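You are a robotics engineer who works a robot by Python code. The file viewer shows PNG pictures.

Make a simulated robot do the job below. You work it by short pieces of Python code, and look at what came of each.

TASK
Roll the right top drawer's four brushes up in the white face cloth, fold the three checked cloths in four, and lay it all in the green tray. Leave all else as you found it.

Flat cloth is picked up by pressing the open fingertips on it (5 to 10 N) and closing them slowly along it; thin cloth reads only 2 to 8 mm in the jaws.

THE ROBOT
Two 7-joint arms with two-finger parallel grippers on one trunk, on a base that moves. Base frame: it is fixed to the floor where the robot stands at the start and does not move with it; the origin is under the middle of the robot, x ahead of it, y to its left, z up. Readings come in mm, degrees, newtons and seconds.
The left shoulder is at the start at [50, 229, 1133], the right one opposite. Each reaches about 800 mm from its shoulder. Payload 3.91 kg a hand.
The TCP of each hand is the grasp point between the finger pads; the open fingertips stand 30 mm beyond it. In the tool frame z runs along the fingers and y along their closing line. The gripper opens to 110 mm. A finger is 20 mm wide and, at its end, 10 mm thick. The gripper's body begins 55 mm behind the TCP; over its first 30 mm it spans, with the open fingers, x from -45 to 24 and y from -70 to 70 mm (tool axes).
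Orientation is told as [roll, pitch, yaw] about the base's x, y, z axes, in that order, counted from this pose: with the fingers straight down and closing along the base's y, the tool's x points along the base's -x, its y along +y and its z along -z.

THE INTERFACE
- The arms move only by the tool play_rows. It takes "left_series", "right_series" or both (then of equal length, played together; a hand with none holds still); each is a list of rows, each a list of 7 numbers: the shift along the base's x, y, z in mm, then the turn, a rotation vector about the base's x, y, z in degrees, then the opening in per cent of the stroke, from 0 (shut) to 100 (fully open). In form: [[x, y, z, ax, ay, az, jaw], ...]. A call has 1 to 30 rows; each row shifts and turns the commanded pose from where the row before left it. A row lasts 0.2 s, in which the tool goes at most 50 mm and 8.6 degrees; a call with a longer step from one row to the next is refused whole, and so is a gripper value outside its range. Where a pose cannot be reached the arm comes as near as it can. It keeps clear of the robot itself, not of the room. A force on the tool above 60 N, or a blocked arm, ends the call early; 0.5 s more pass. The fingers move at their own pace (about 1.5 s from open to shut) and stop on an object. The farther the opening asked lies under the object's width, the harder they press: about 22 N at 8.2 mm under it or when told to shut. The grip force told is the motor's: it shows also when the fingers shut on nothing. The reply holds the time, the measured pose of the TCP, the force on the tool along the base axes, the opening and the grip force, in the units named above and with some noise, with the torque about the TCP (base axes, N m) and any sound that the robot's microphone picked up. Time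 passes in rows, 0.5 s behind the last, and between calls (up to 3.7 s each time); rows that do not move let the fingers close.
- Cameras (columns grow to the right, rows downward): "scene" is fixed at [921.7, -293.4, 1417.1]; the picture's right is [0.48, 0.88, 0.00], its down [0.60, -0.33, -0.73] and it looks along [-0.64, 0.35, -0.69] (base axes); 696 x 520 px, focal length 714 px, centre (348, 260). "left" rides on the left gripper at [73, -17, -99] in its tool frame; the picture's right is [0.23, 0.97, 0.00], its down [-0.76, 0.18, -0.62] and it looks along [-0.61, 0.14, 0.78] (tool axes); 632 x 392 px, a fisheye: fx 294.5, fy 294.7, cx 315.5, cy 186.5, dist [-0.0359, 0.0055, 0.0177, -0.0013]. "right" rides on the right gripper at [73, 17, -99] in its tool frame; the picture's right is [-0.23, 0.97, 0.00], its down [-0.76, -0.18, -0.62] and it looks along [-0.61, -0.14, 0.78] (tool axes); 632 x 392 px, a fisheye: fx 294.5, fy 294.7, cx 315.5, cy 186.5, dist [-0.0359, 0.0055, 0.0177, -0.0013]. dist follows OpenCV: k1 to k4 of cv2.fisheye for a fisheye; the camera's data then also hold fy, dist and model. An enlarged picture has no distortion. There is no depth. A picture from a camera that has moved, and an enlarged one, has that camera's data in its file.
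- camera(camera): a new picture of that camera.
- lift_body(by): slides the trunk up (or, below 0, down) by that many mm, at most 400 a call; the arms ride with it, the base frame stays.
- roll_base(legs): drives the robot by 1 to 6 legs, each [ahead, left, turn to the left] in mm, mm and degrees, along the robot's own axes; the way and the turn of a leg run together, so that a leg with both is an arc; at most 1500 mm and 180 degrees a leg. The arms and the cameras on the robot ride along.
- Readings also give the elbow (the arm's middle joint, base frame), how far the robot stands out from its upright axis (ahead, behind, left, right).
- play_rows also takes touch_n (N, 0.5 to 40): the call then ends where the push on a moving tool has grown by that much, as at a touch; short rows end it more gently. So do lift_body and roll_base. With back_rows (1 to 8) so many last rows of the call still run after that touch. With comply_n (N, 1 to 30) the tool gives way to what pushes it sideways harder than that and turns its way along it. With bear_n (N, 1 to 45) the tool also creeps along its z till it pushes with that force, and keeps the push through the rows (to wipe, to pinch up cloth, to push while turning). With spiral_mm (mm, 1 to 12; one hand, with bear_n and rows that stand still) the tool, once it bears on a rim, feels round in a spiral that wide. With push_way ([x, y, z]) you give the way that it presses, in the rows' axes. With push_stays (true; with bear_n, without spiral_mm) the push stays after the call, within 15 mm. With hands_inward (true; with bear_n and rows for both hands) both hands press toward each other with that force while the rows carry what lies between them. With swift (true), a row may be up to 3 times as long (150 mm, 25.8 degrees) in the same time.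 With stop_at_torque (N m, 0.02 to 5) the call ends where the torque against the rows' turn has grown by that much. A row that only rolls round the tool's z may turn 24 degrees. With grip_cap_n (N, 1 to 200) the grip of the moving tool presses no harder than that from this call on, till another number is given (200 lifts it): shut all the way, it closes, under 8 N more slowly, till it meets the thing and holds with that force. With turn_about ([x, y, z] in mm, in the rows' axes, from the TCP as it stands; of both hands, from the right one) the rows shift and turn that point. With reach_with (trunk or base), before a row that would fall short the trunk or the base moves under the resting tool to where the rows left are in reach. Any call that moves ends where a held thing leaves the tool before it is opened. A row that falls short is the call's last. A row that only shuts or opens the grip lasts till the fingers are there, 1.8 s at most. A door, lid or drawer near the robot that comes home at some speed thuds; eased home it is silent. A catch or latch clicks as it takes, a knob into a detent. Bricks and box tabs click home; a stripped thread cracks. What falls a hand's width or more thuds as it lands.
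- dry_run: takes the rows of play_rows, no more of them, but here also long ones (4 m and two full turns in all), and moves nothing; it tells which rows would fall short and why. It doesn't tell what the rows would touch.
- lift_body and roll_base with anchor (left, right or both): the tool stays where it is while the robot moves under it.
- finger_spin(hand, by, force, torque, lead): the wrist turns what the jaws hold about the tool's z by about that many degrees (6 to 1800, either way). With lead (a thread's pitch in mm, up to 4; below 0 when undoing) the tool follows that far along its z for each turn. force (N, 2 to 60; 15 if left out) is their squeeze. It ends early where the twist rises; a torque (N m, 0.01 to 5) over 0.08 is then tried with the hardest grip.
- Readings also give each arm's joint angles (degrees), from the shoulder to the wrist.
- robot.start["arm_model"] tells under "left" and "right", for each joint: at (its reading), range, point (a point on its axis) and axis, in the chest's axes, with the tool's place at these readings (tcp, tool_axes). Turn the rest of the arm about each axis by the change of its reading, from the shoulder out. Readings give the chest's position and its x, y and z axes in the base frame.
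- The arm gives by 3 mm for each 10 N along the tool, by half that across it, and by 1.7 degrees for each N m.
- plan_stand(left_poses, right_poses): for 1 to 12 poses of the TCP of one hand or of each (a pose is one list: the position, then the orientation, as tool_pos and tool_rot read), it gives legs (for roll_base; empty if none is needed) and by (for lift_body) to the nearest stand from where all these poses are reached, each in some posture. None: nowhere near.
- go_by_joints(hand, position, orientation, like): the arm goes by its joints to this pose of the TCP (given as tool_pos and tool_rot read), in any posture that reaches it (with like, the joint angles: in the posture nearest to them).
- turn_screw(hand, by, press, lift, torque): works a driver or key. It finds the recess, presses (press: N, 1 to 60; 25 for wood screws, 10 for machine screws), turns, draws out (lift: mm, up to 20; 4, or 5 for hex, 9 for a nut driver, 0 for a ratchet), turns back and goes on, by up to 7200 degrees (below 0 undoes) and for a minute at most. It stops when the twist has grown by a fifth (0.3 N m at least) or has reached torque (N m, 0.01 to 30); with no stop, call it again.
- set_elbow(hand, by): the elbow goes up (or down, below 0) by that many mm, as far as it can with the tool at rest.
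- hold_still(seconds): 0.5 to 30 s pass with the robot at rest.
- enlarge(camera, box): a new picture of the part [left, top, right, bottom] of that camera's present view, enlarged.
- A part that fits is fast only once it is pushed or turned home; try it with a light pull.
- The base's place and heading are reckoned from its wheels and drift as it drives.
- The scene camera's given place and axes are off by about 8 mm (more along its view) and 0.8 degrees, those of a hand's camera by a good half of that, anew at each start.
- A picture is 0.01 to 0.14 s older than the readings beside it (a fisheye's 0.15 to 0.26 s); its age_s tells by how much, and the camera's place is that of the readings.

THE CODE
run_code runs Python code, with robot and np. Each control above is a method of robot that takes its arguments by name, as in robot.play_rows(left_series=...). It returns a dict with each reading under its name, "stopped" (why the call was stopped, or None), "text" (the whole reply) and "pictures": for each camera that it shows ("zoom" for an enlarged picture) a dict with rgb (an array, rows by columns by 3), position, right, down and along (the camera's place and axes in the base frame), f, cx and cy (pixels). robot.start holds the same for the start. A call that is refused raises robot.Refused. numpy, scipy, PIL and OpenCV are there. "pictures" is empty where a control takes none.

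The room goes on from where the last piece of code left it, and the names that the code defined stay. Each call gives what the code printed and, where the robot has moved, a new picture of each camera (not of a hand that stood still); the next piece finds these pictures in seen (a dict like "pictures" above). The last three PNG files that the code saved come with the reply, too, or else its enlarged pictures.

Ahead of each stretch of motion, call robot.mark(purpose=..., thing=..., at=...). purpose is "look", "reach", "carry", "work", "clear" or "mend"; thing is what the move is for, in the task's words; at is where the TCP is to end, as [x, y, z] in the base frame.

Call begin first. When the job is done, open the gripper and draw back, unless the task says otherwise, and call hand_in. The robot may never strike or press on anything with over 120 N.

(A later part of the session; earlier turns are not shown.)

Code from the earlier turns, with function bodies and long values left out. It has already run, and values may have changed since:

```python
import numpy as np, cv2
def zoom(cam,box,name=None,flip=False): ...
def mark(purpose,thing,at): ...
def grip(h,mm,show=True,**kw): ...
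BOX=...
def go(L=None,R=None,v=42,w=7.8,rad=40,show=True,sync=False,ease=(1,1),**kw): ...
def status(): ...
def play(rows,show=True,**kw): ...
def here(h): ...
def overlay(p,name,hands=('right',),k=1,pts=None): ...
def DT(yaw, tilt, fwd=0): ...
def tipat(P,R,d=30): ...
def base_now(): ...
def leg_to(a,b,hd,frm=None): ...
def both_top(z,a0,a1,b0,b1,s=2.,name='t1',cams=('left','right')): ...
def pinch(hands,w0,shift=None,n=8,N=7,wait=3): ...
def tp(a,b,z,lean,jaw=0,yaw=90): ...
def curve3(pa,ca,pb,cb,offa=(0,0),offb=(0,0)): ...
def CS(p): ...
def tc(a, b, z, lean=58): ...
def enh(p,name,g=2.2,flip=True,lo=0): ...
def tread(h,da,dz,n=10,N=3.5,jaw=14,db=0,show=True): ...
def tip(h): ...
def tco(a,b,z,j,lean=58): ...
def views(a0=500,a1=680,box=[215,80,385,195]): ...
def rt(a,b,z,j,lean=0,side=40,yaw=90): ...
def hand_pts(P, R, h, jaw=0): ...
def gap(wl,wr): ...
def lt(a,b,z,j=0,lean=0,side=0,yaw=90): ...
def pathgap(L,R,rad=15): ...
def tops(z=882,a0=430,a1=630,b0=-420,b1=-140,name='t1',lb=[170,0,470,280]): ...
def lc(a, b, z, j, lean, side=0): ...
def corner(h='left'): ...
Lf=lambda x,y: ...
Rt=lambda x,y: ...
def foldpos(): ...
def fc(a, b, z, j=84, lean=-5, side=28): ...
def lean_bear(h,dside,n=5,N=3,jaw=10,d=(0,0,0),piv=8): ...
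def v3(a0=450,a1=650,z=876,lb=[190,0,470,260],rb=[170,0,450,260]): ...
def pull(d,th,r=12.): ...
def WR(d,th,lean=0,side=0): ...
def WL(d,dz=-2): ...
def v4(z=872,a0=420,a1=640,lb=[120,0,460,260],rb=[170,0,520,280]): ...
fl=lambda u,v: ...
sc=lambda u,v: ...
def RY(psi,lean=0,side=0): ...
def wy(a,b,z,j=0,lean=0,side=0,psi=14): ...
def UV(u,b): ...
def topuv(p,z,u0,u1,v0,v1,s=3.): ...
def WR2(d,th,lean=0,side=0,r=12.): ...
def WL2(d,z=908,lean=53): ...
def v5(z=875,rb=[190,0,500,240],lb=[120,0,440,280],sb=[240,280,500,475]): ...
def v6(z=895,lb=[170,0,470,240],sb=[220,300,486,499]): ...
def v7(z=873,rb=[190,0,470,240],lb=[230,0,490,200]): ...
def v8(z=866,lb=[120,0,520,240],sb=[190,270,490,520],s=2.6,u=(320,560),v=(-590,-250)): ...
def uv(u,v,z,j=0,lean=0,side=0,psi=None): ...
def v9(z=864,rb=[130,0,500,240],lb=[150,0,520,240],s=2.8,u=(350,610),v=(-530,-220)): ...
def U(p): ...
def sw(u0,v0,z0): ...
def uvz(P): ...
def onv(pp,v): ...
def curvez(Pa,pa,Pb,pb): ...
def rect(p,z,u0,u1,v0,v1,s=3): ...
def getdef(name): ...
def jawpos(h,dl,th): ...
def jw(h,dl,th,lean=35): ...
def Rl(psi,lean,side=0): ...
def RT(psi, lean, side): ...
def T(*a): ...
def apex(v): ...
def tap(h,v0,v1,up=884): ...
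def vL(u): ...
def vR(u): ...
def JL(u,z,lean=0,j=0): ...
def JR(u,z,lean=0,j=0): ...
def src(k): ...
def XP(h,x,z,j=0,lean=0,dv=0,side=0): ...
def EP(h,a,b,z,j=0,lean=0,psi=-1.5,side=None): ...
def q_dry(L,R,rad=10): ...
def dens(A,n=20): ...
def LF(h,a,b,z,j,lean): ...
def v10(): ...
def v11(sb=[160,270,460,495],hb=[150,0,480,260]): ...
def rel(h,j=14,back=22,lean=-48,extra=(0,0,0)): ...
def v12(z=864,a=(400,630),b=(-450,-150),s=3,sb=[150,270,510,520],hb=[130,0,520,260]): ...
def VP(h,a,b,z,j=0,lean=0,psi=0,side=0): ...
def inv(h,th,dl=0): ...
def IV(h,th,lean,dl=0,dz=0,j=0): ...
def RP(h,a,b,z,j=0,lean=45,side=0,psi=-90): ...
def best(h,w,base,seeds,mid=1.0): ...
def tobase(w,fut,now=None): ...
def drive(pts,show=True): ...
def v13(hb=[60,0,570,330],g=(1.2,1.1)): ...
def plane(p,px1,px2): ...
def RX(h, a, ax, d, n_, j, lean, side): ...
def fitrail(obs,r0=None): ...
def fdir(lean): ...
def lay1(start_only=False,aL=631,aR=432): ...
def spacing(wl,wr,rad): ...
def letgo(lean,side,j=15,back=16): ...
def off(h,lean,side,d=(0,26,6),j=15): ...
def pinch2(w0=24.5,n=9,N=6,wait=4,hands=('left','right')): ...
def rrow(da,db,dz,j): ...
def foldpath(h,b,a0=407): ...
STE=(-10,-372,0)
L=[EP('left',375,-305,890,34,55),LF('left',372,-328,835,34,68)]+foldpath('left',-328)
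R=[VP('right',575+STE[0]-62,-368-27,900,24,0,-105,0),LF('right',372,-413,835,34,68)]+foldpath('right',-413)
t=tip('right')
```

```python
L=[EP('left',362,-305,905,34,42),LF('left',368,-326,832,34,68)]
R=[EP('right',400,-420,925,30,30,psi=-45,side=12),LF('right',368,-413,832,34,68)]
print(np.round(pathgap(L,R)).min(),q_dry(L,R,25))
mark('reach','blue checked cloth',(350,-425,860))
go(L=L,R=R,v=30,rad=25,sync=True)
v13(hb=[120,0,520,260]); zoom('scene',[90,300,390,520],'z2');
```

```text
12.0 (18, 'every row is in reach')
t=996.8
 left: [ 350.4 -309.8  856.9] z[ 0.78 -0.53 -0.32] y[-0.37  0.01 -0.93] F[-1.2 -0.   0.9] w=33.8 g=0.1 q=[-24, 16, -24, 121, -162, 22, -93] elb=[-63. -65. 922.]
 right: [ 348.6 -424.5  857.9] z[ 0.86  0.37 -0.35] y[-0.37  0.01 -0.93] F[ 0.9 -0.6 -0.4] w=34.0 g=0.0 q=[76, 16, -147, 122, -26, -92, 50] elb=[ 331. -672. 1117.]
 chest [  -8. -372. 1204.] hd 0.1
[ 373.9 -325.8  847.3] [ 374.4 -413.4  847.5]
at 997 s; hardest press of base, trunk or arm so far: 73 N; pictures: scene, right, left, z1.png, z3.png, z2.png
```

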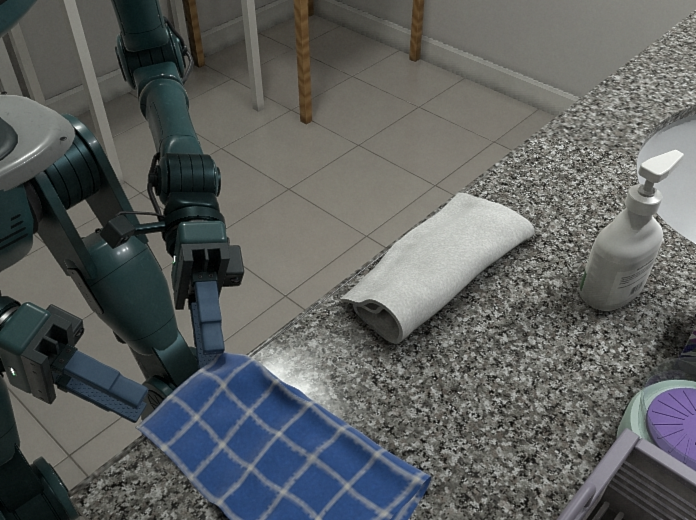

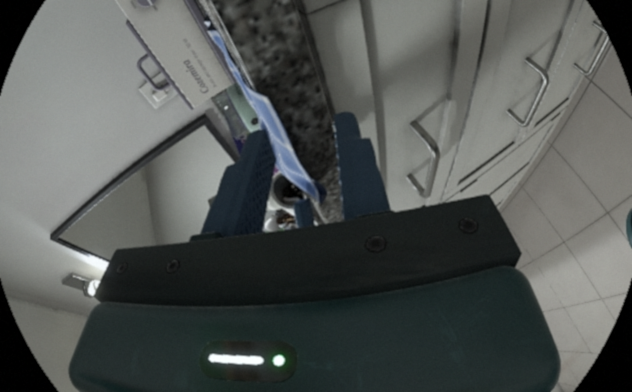

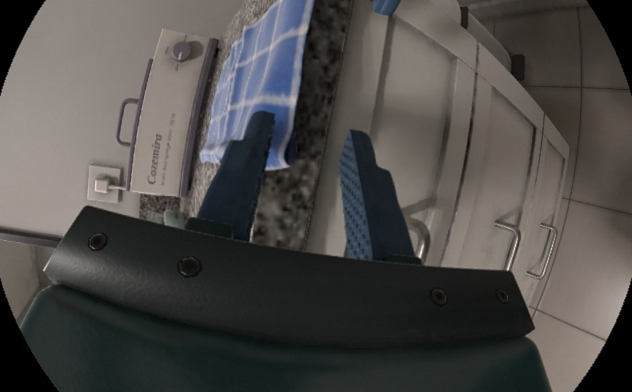

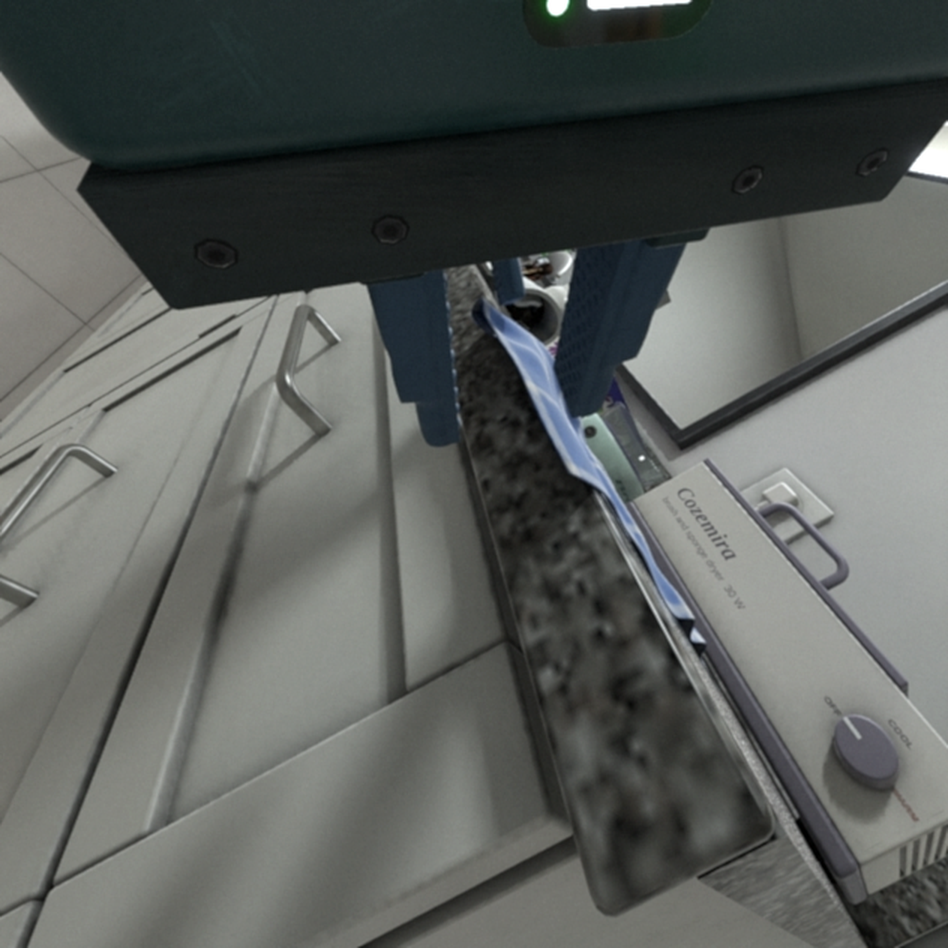

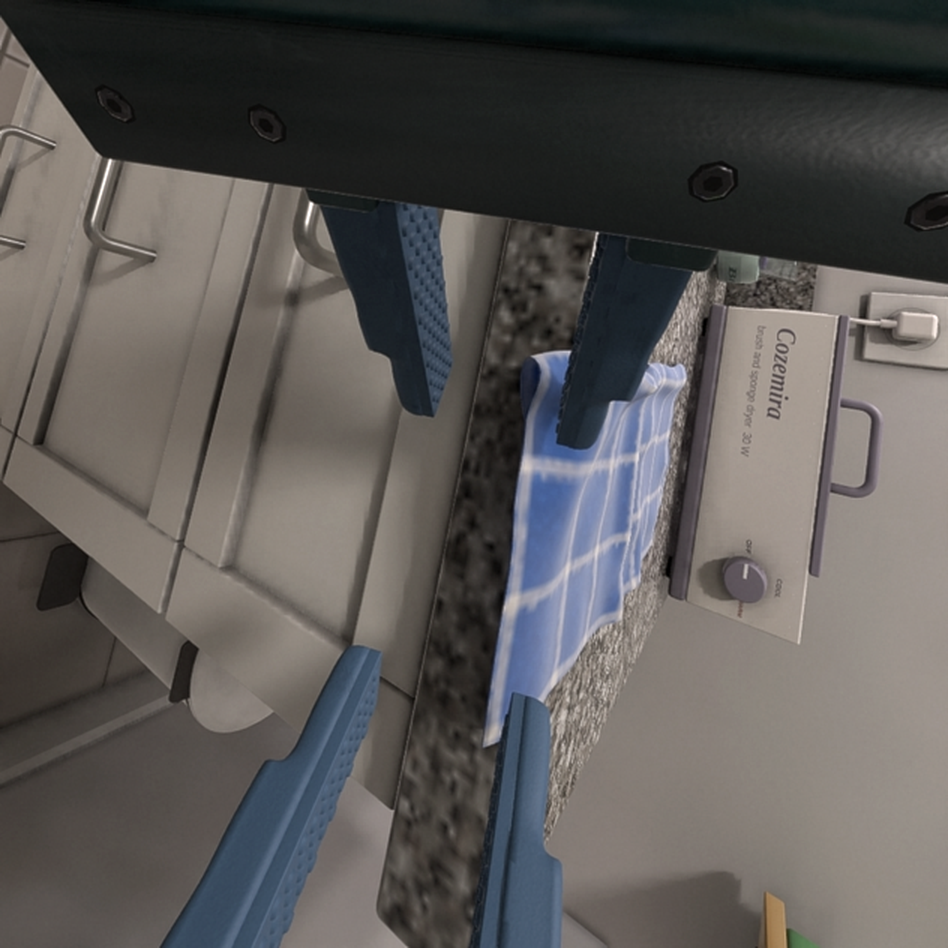

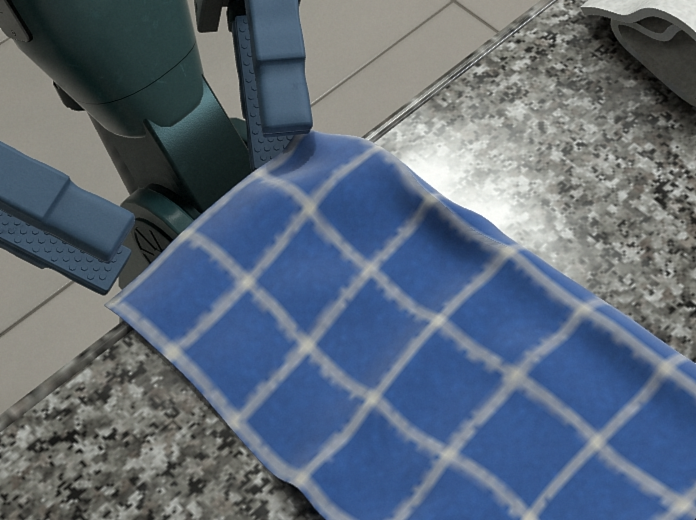

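```python
enh(zoom('right',[220,70,340,220],'z1'),'z1',1.6,True); enh(zoom('left',[240,0,360,190],'z3'),'z3',1.6,True)
```

```text
at 997 s; hardest press of base, trunk or arm so far: 73 N; pictures: z1.png, z3.png
```

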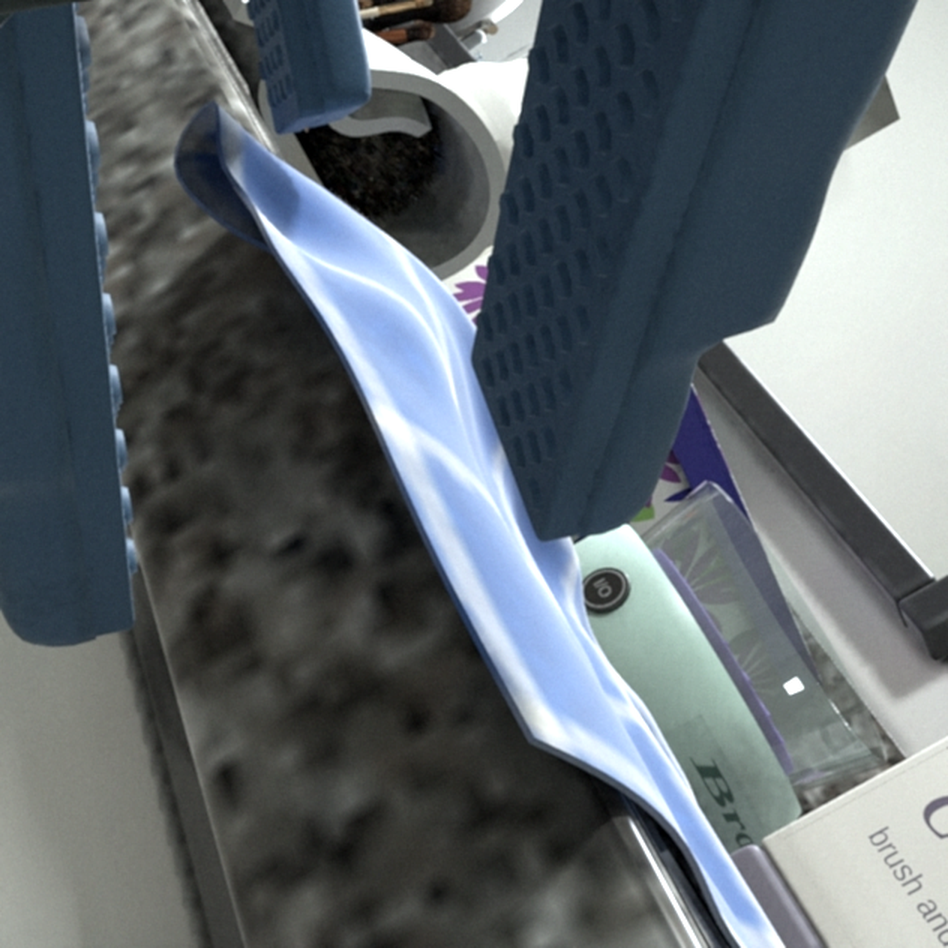

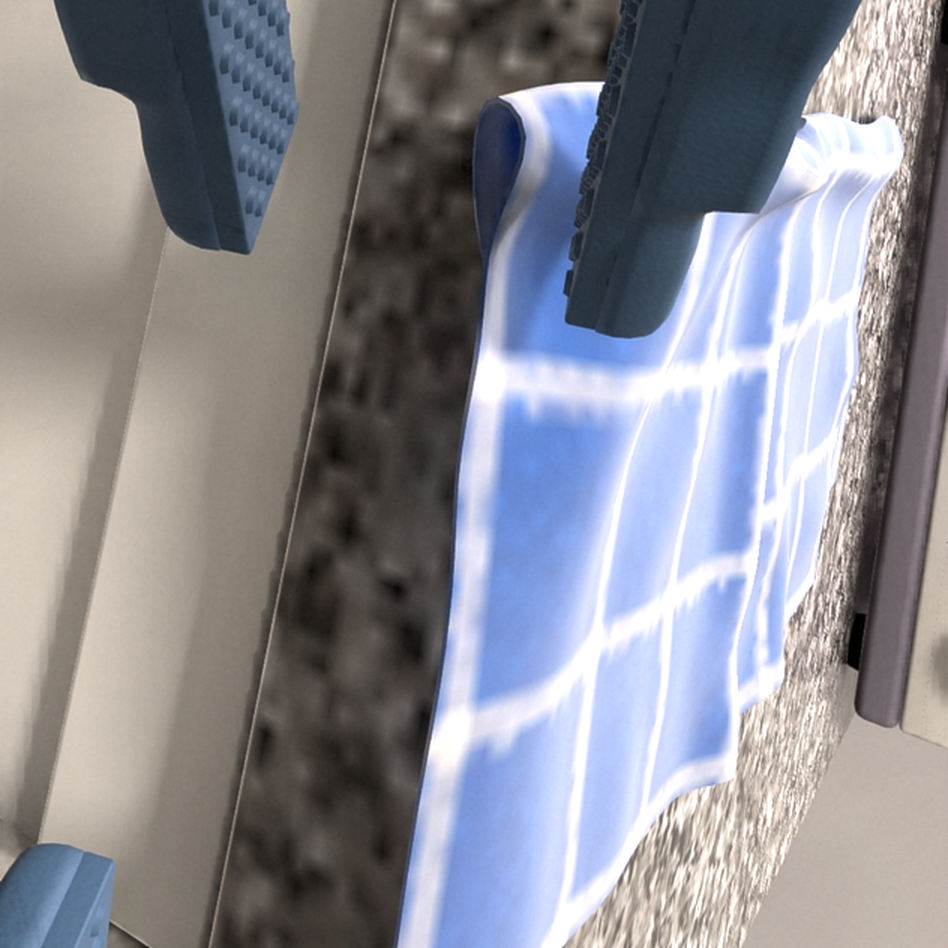

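```python
mark('reach','blue checked cloth',(372,-311,880))
L=[LF('left',391,-327,840,34,68),LF('left',392,-327,856,26,68),LF('left',395,-327,869,12,68)]
go(L=L,v=9,rad=6,show=False)
v13(hb=[180,0,440,230])
```

```text
[ 397.4 -327.   875.3] [ 374.4 -413.4  847.3]
at 999 s; hardest press of base, trunk or arm so far: 73 N; pictures: scene, left, z1.png, z3.png
```

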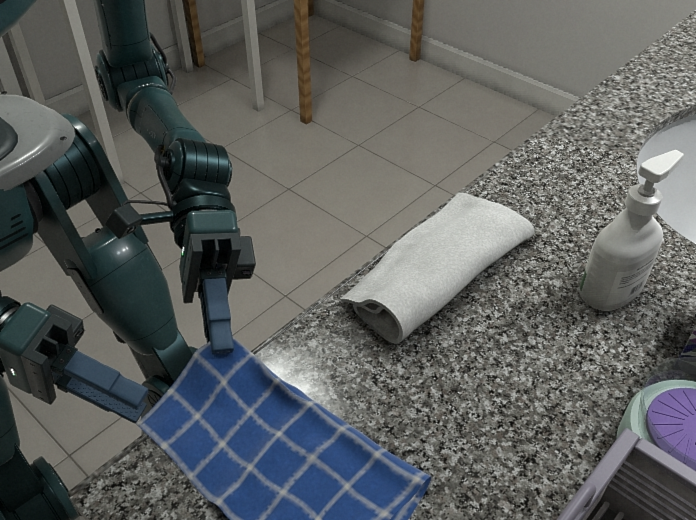

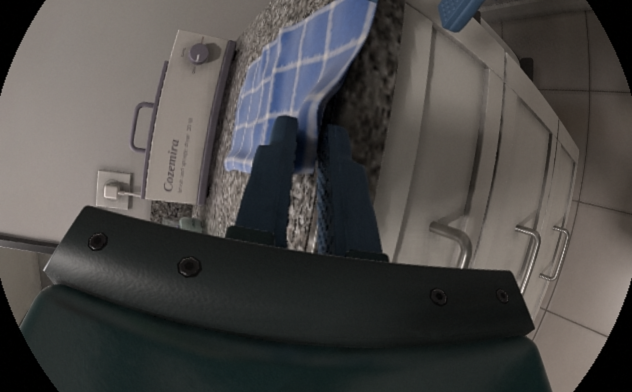

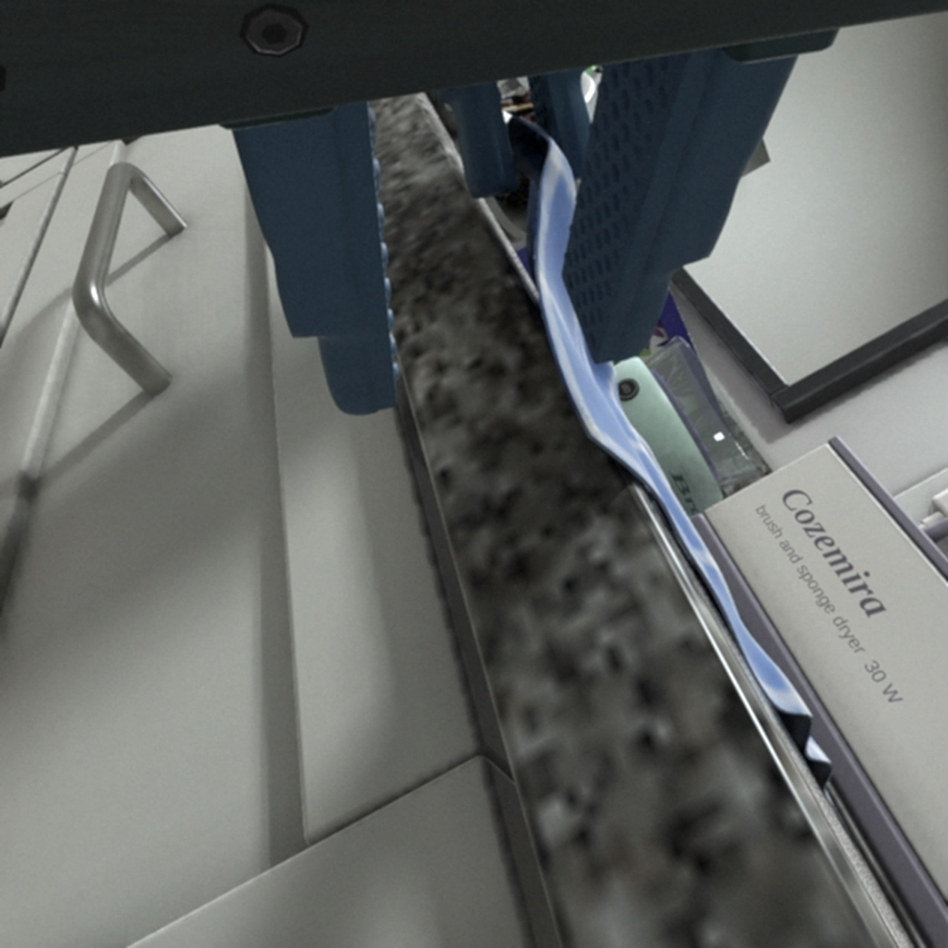

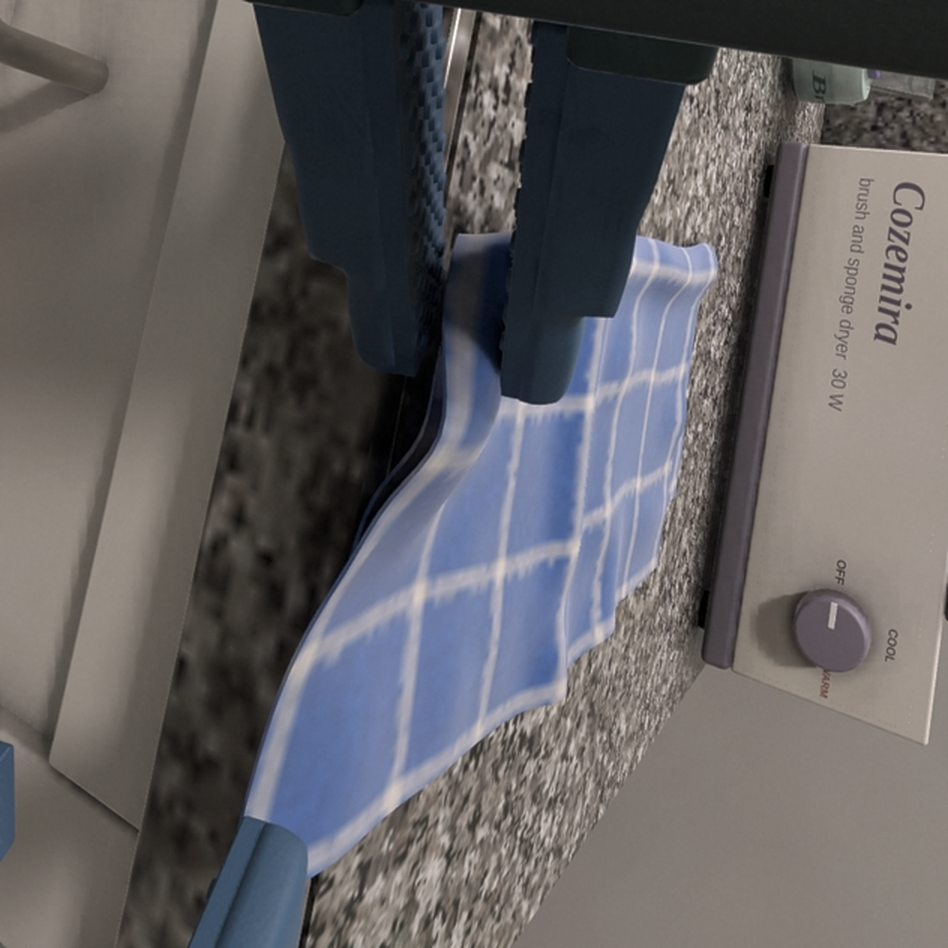

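```python
go(L=[LF('left',399,-327,872,4,68)],v=3,show=False)
grip('left',0)
mark('work','blue checked cloth',(357,-311,880))
t=tip('left')
go(L=[EP('left',t[0]-18,t[1],t[2]-3,0,70)],R=[LF('right',372,-411,840,34,68)],v=5,sync=True)
v13(hb=[180,0,440,230])
```

```text
t=1000.3
 left: [ 376.2 -310.7  883.6] z[ 0.78 -0.54 -0.32] y[-0.37  0.01 -0.93] F[-1.3  0.1  0.8] w=10.0 g=21.9 q=[-21, 8, -19, 123, -153, 32, -106] elb=[ -53. -106.  911.]
 right: [ 348.6 -424.5  857.7] z[ 0.86  0.37 -0.34] y[-0.37  0.01 -0.93] F[ 1.2 -0.6 -0.5] w=34.0 g=0.0 q=[76, 15, -147, 122, -26, -92, 50] elb=[ 331. -672. 1117.]
 chest [  -8. -372. 1205.] hd 0.1
t=1002.0
 left: [ 358.2 -311.   879.5] z[ 0.79 -0.54 -0.3 ] y[-0.35  0.01 -0.94] F[-1.   0.   0.9] w=10.0 g=21.8 q=[-26, 8, -18, 124, -150, 29, -111] elb=[ -75. -108.  919.]
 right: [ 351.8 -421.6  866.1] z[ 0.86  0.37 -0.35] y[-0.38  0.01 -0.93] F[ 0.5 -0.7 -0.3] w=34.0 g=0.0 q=[71, 23, -138, 123, -29, -87, 40] elb=[ 312. -711. 1097.]
 chest [  -8. -372. 1205.] hd 0.1
[ 381.9 -327.1  870.5] [ 377.7 -410.5  855.7]
at 1002 s; hardest press of base, trunk or arm so far: 73 N; pictures: scene, right, left, z1.png, z3.png
```

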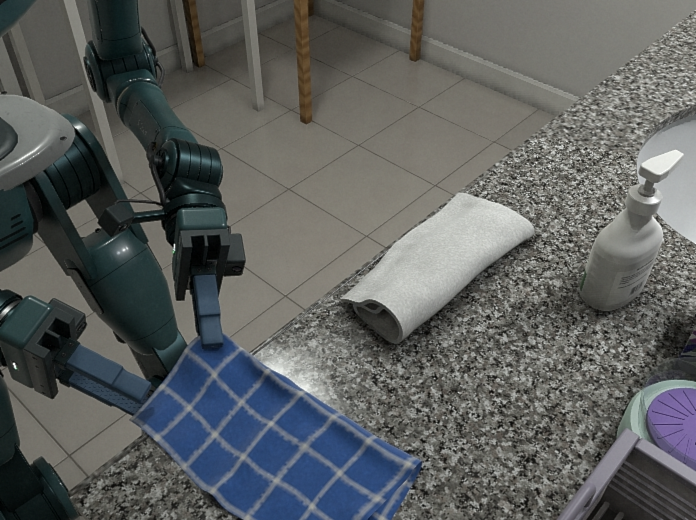

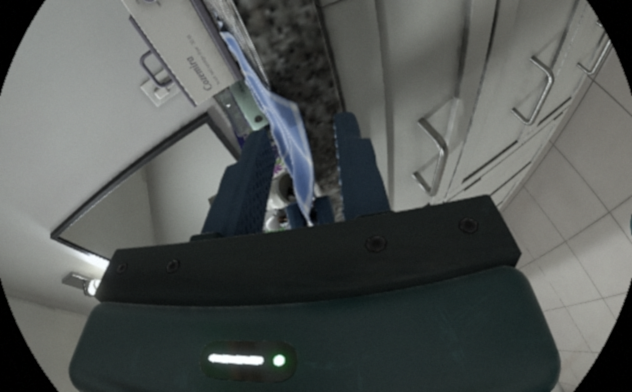

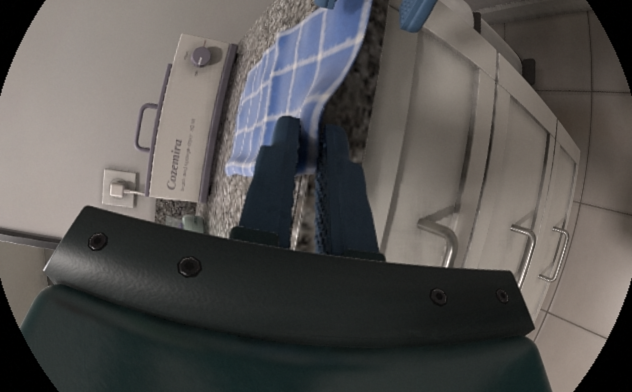

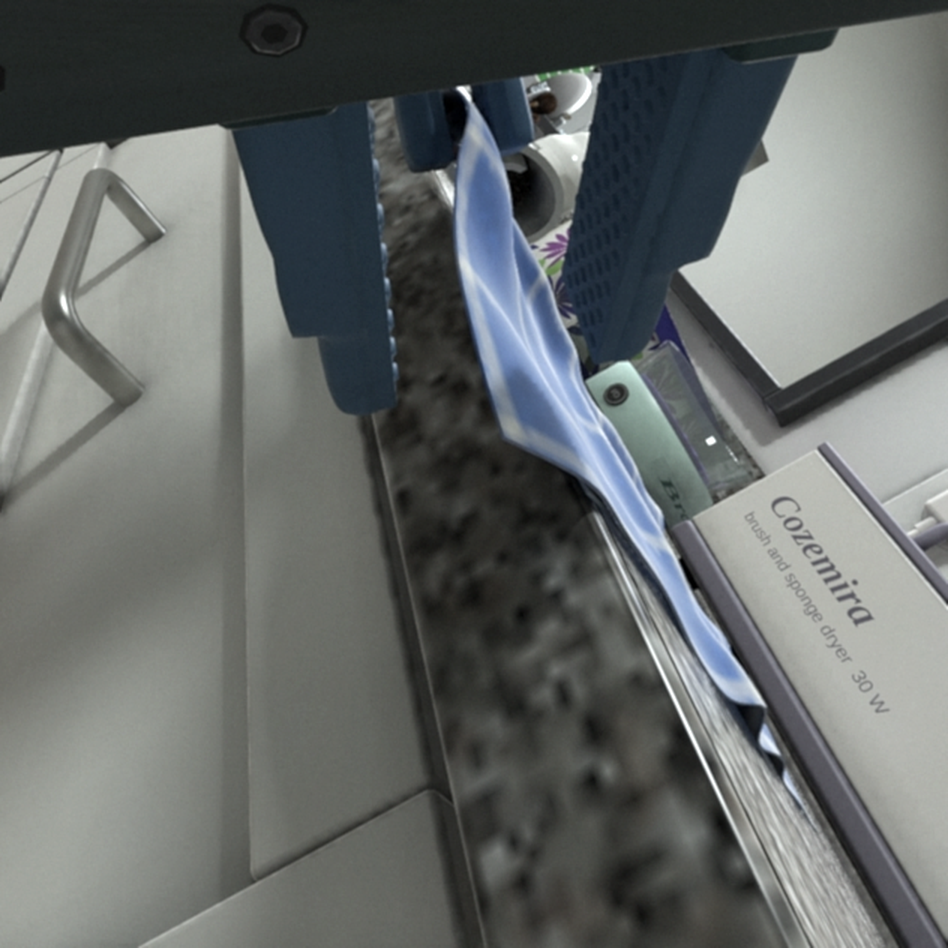

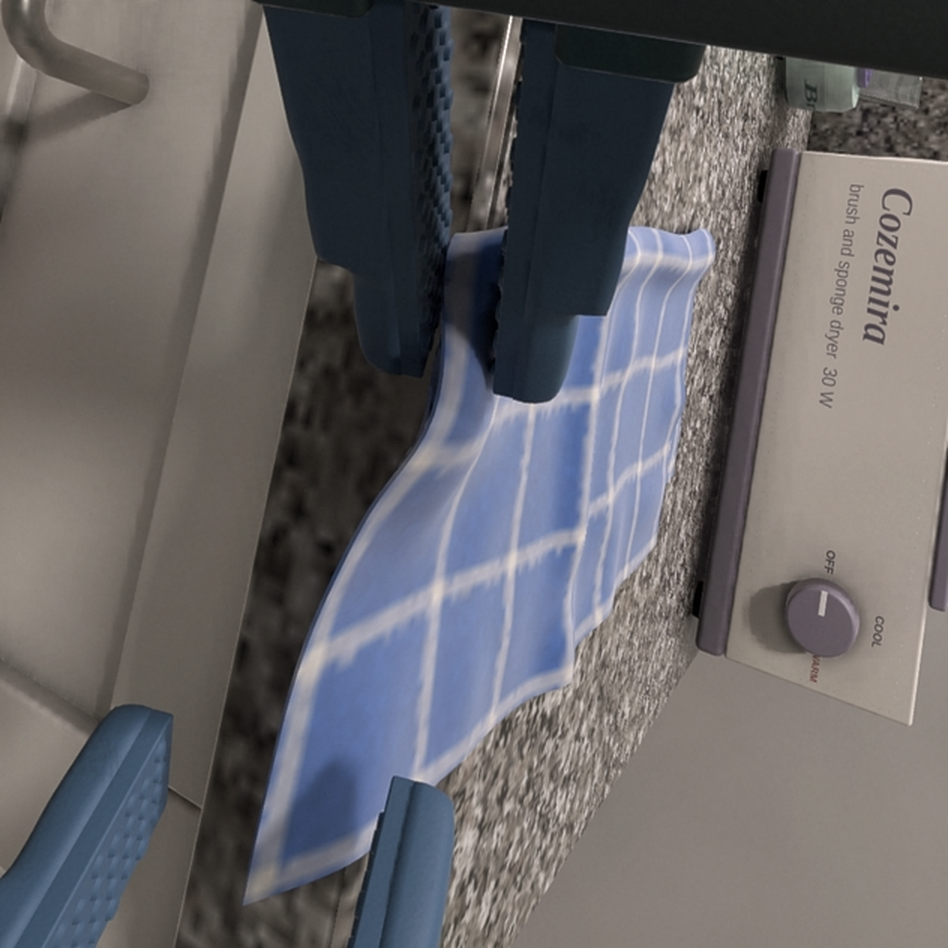

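```python
mark('reach','blue checked cloth',(374,-421,884))
R=[LF('right',382,-410,834,38,68),LF('right',396,-409,838,36,68),LF('right',396,-409,856,24,68),LF('right',399,-409,868,12,68)]
go(R=R,v=9,rad=6)
v13(hb=[180,0,440,230])
```

```text
t=1003.7
 left: [ 358.2 -311.   879.8] z[ 0.79 -0.54 -0.3 ] y[-0.35  0.01 -0.94] F[-1.   0.   0.7] w=10.0 g=21.7 q=[-26, 7, -18, 124, -151, 29, -111] elb=[ -75. -109.  918.]
 right: [ 375.6 -420.4  883.8] z[ 0.86  0.37 -0.35] y[-0.38  0.01 -0.93] F[ 0.8 -0.6 -0.3] w=12.1 g=0.1 q=[67, 31, -127, 123, -30, -79, 31] elb=[ 290. -747. 1086.]
 chest [  -8. -372. 1204.] hd 0.1
[ 381.9 -327.1  870.8] [ 401.5 -409.4  873.4]
at 1004 s; hardest press of base, trunk or arm so far: 73 N; pictures: scene, right, z1.png, z3.png
```

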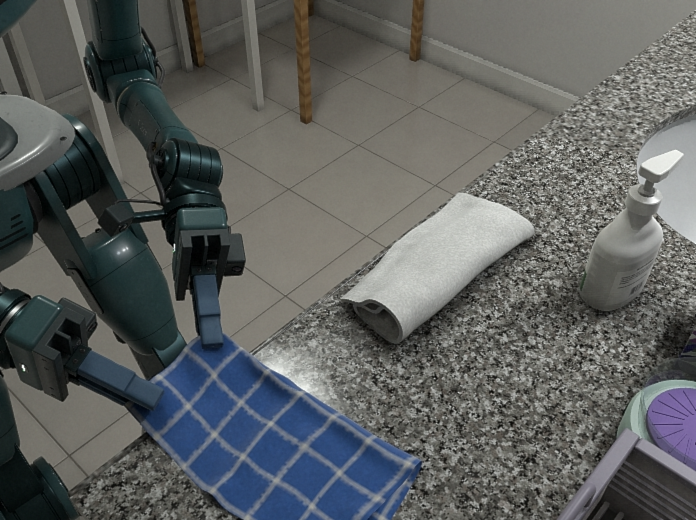

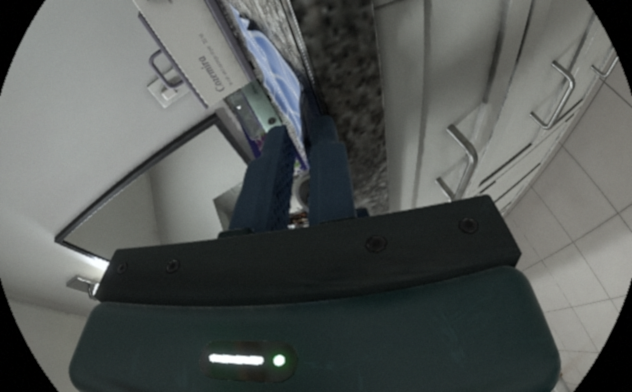

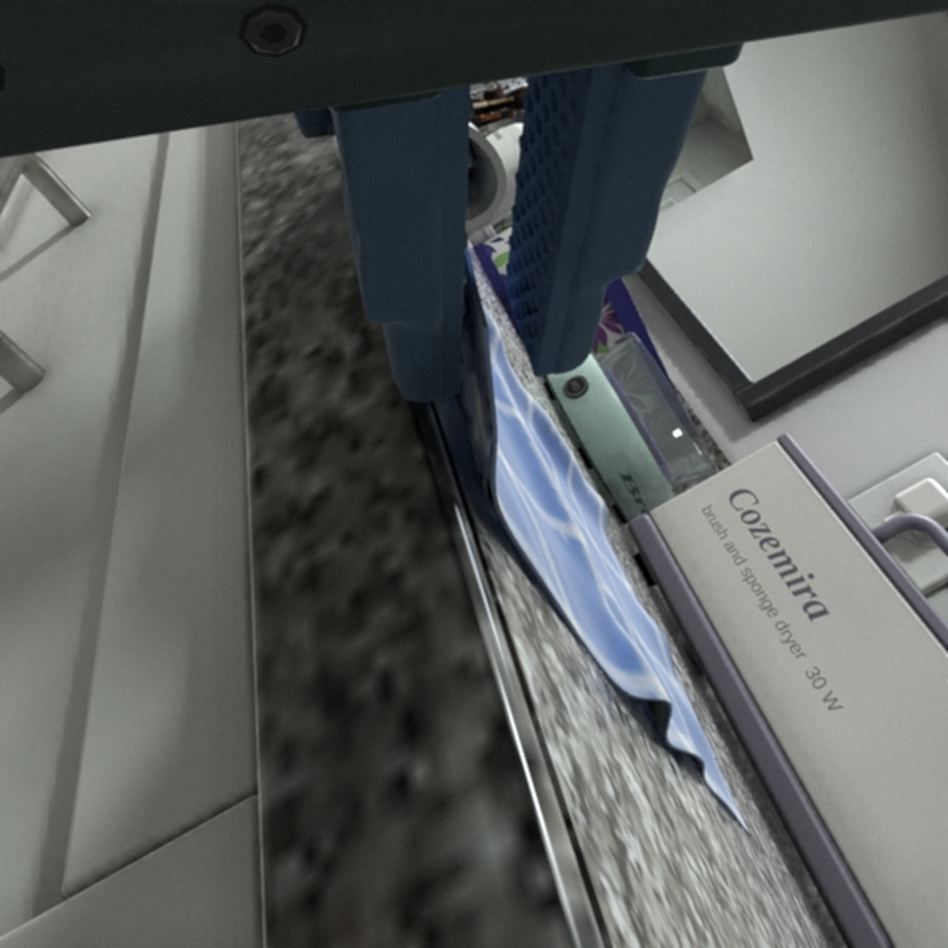

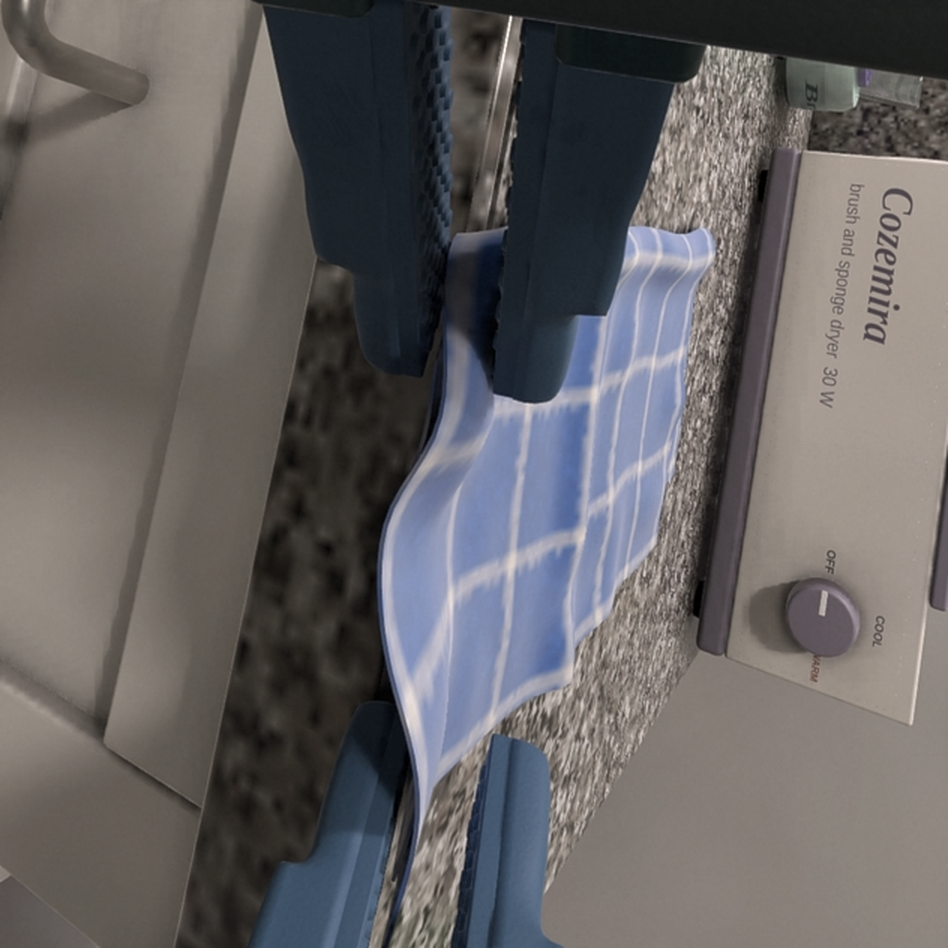

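```python
go(R=[LF('right',399,-409,870,4,68)],v=3,show=False); grip('right',0)
def pair(P,bL=-327,bR=-409,off_=14,j=0):
    L=[EP('left',a,bL,z,j,l) for a,z,l in P]
    R=[EP('right',a+off_*np.sin(np.radians(l-5)),bR,z-off_*np.cos(np.radians(l-5))+2,j,l) for a,z,l in P]
    return L,R
L,R=pair([(388,900,66),(412,990,52),(402,1060,42),(386,1066,40)])
print(np.round(pathgap(L,R)).min(),q_dry(L,R,20))
assert min(pathgap(L,R))>20
mark('work','blue checked cloth',(376,-420,1078))
go(L=L,R=R,v=24,rad=20,sync=True)
v13(hb=[120,0,520,260]); zoom('scene',[0,200,430,520],'z2');
```

```text
t=1005.1
 left: [ 358.3 -311.   879.8] z[ 0.79 -0.54 -0.3 ] y[-0.35  0.01 -0.94] F[-1.   0.   0.8] w=10.0 g=21.8 q=[-26, 7, -18, 124, -151, 29, -111] elb=[ -75. -109.  918.]
 right: [ 373.9 -420.1  882.2] z[ 0.87  0.37 -0.34] y[-0.37  0.01 -0.93] F[ 0.7 -0.4 -0.4] w=2.0 g=22.2 q=[67, 31, -127, 123, -30, -80, 31] elb=[ 289. -746. 1084.]
 chest [  -8. -372. 1204.] hd 0.1
66.0 (8, 'every row is in reach')
t=1007.8
 left: [ 369.4 -311.1 1085. ] z[ 0.54 -0.52 -0.66] y[-0.76  0.02 -0.65] F[-1.3 -0.1  0.4] w=10.2 g=21.8 q=[25, 5, -21, 142, -149, 111, -54] elb=[ 191. -122.  933.]
 right: [ 375.9 -420.1 1077.7] z[ 0.6   0.38 -0.71] y[-0.77  0.02 -0.64] F[ 0.3 -0.3 -0.3] w=2.0 g=21.7 q=[105, 40, -103, 140, 50, -65, 16] elb=[ 283. -787. 1266.]
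 chest [  -8. -372. 1204.] hd 0.1
[ 385.7 -326.8 1065.3] [ 393.8 -408.8 1056.5]
at 1008 s; hardest press of base, trunk or arm so far: 73 N; pictures: scene, right, left, z1.png, z3.png, z2.png
```

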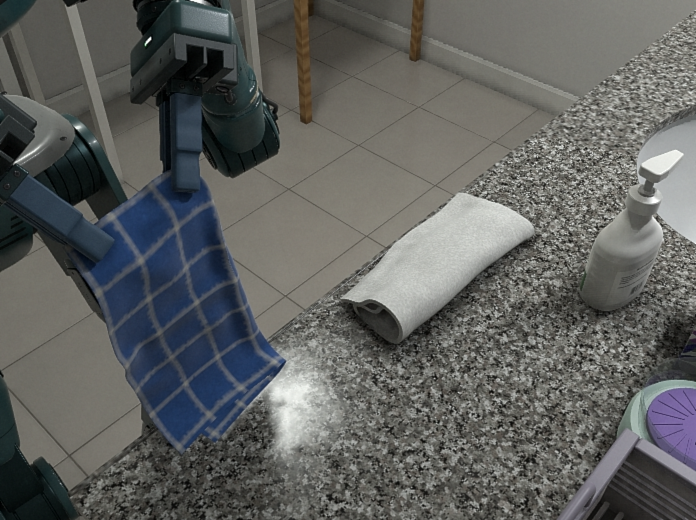

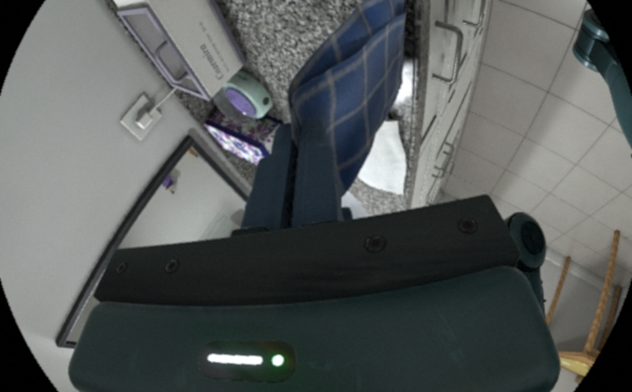

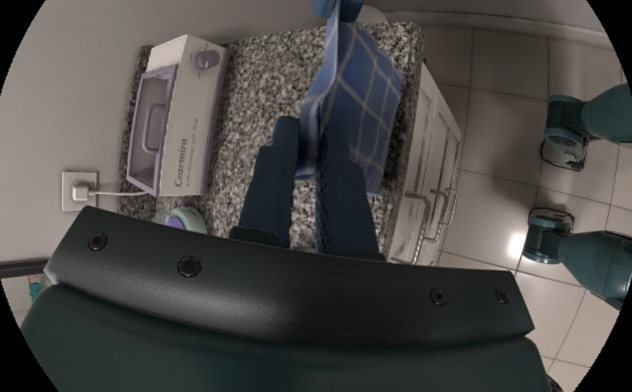

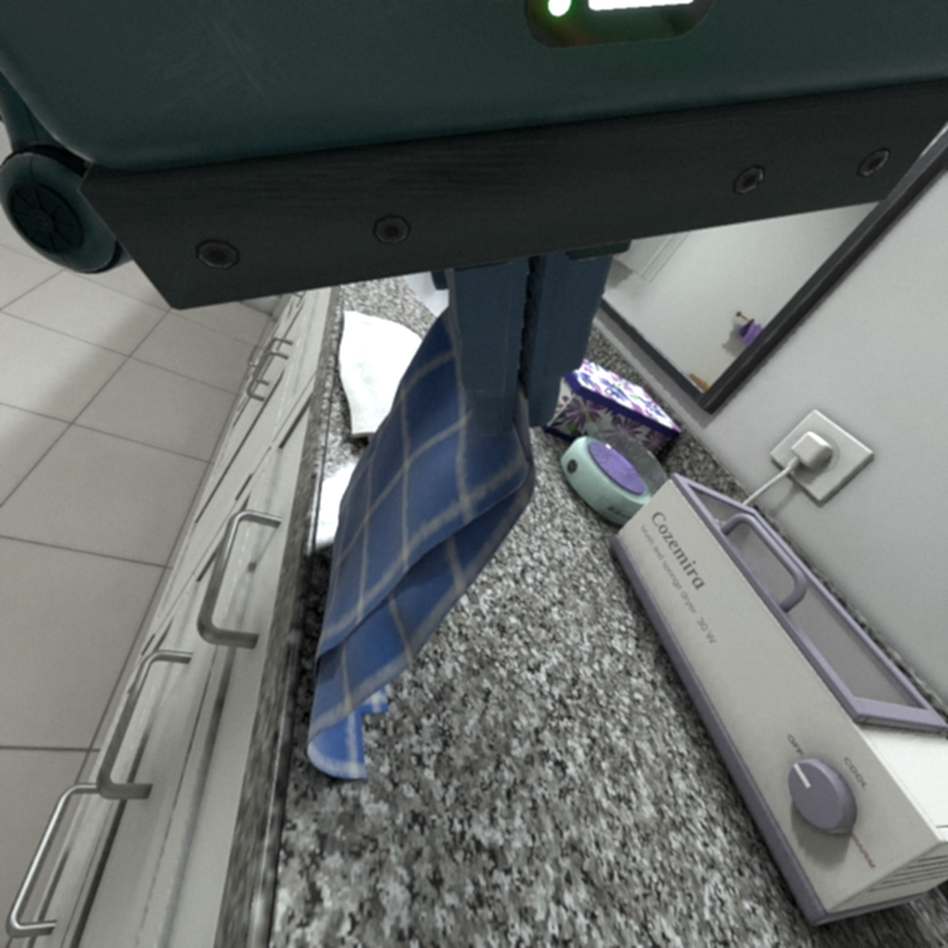

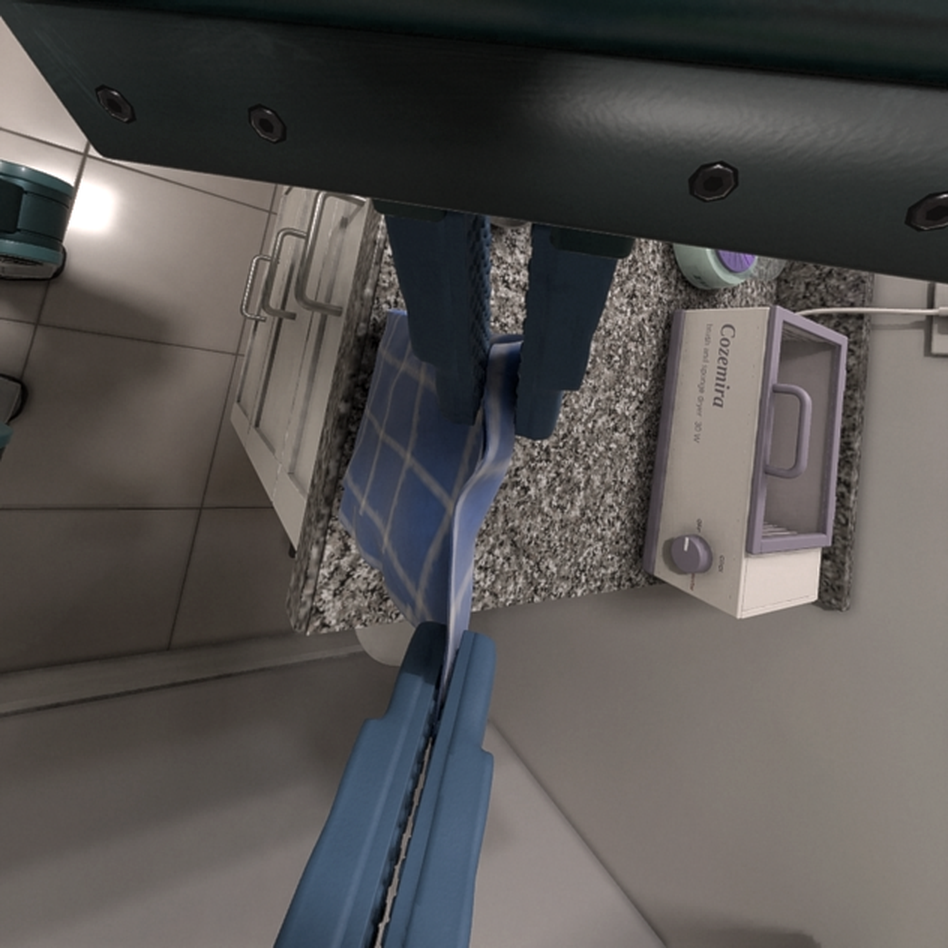

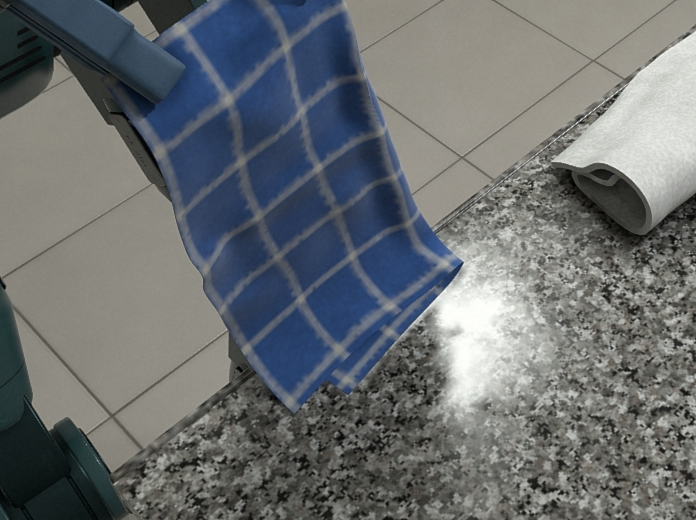

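```python
L,R=pair([(356,1086,40),(350,1066,40),(385,1060,40),(430,1046,40),(470,1012,42)])
print(np.round(pathgap(L,R)).min(),q_dry(L,R,12))
assert min(pathgap(L,R))>20
mark('work','blue checked cloth',(460,-420,1024))
go(L=L,R=R,v=16,rad=12,sync=True)
v13(hb=[120,0,520,260]); zoom('scene',[0,200,430,520],'z2');
```

```text
66.0 (7, 'left hand would fall short: row 2 (row 2: joint 4, 6 at its end (1 is at the shoulder); short by 23.0 mm and 0.0 degrees; another posture of the arm reaches the last pose; with reach_with the robot looks for a place from which the rows are in reach)\nright hand would fall short: row 2 (row 2: joint 4 at its end (1 is at the shoulder); short by 12.0 mm and 0.0 degrees; another posture of the arm reaches the last pose; ')
NOT PLAYED 14 rows: left hand would fall short: row 2, 3, 4 (row 2: joint 4, 6 at its end (1 is at the shoulder); short by 5.0 mm and 0.0 degrees; another posture of the arm reaches the last pose; with reach_with the robot looks for a place from which the rows are in reach)
right hand would fall short: row 3, 4 (row 3: joint 4 at its end (1 is at the shoulder); short by 5.0 mm and 0.0 degrees; another posture of the arm reaches the last pose; with reach_with the robot looks for a place from which the rows are in reach)

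Traceback (most recent call last):
  File "code501", line 5, in <module>
    go(L=L,R=R,v=16,rad=12,sync=True)
    ~~^^^^^^^^^^^^^^^^^^^^^^^^^^^^^^^
  File "code39", line 7, in go
    if 'every row' not in d['text']: print('NOT PLAYED',f.getvalue()); raise RuntimeError('out of reach')
                                                                       ^^^^^^^^^^^^^^^^^^^^^^^^^^^^^^^^^^
RuntimeError: out of reach
at 1008 s; hardest press of base, trunk or arm so far: 73 N; pictures: scene
```

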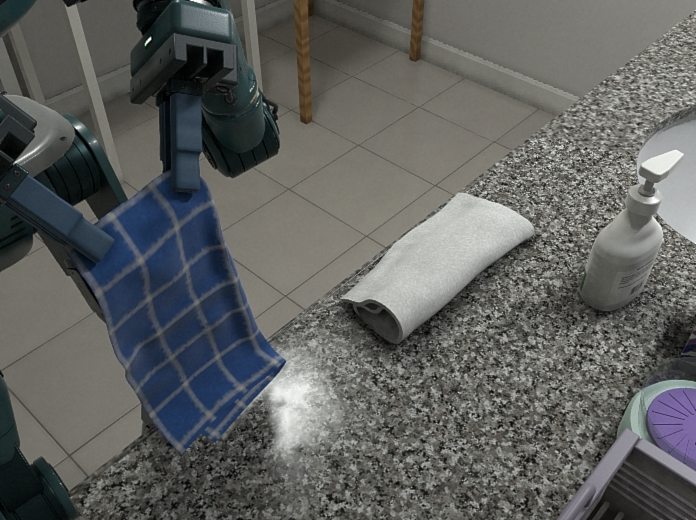

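```python
for P in ([(380,1096,32),(368,1085,27),(366,1062,27),(395,1058,30),(435,1046,36),(470,1014,42)],
          [(385,1098,34),(375,1088,30),(374,1062,30),(400,1058,32),(435,1046,36),(470,1014,42)],
          [(385,1098,30),(378,1088,22),(376,1062,22),(400,1058,28),(435,1046,36),(470,1014,42)]):
    L,R=pair(P); d=q_dry(L,R,8); print(np.round(pathgap(L,R)).min(),d)
    if 'every row' in d[1]: break
else: raise RuntimeError
L3,R3=L[:3],R[:3]
go(L=L3,R=R3,v=14,rad=8,sync=True)
v13(hb=[120,0,520,260]); zoom('scene',[0,200,430,520],'z2');
```

```text
66.0 (7, 'every row is in reach')
t=1009.9
 left: [ 354.7 -311.6 1085.3] z[ 0.37 -0.53 -0.76] y[-0.89  0.02 -0.45] F[-1.1 -0.   0.5] w=10.4 g=21.7 q=[38, 20, -28, 139, -125, 108, -29] elb=[238. -44. 985.]
 right: [ 358.6 -420.9 1075.5] z[ 0.43  0.38 -0.82] y[-0.89  0.03 -0.45] F[ 0.2 -0.4  0.4] w=2.0 g=22.4 q=[107, 41, -101, 137, 69, -62, 10] elb=[ 277. -790. 1273.]
 chest [  -8. -372. 1204.] hd 0.1
[ 365.9 -327.4 1062.4] [ 371.5 -409.4 1050.9]
at 1011 s; hardest press of base, trunk or arm so far: 73 N; pictures: scene, right, left, z1.png, z3.png, z2.png
```

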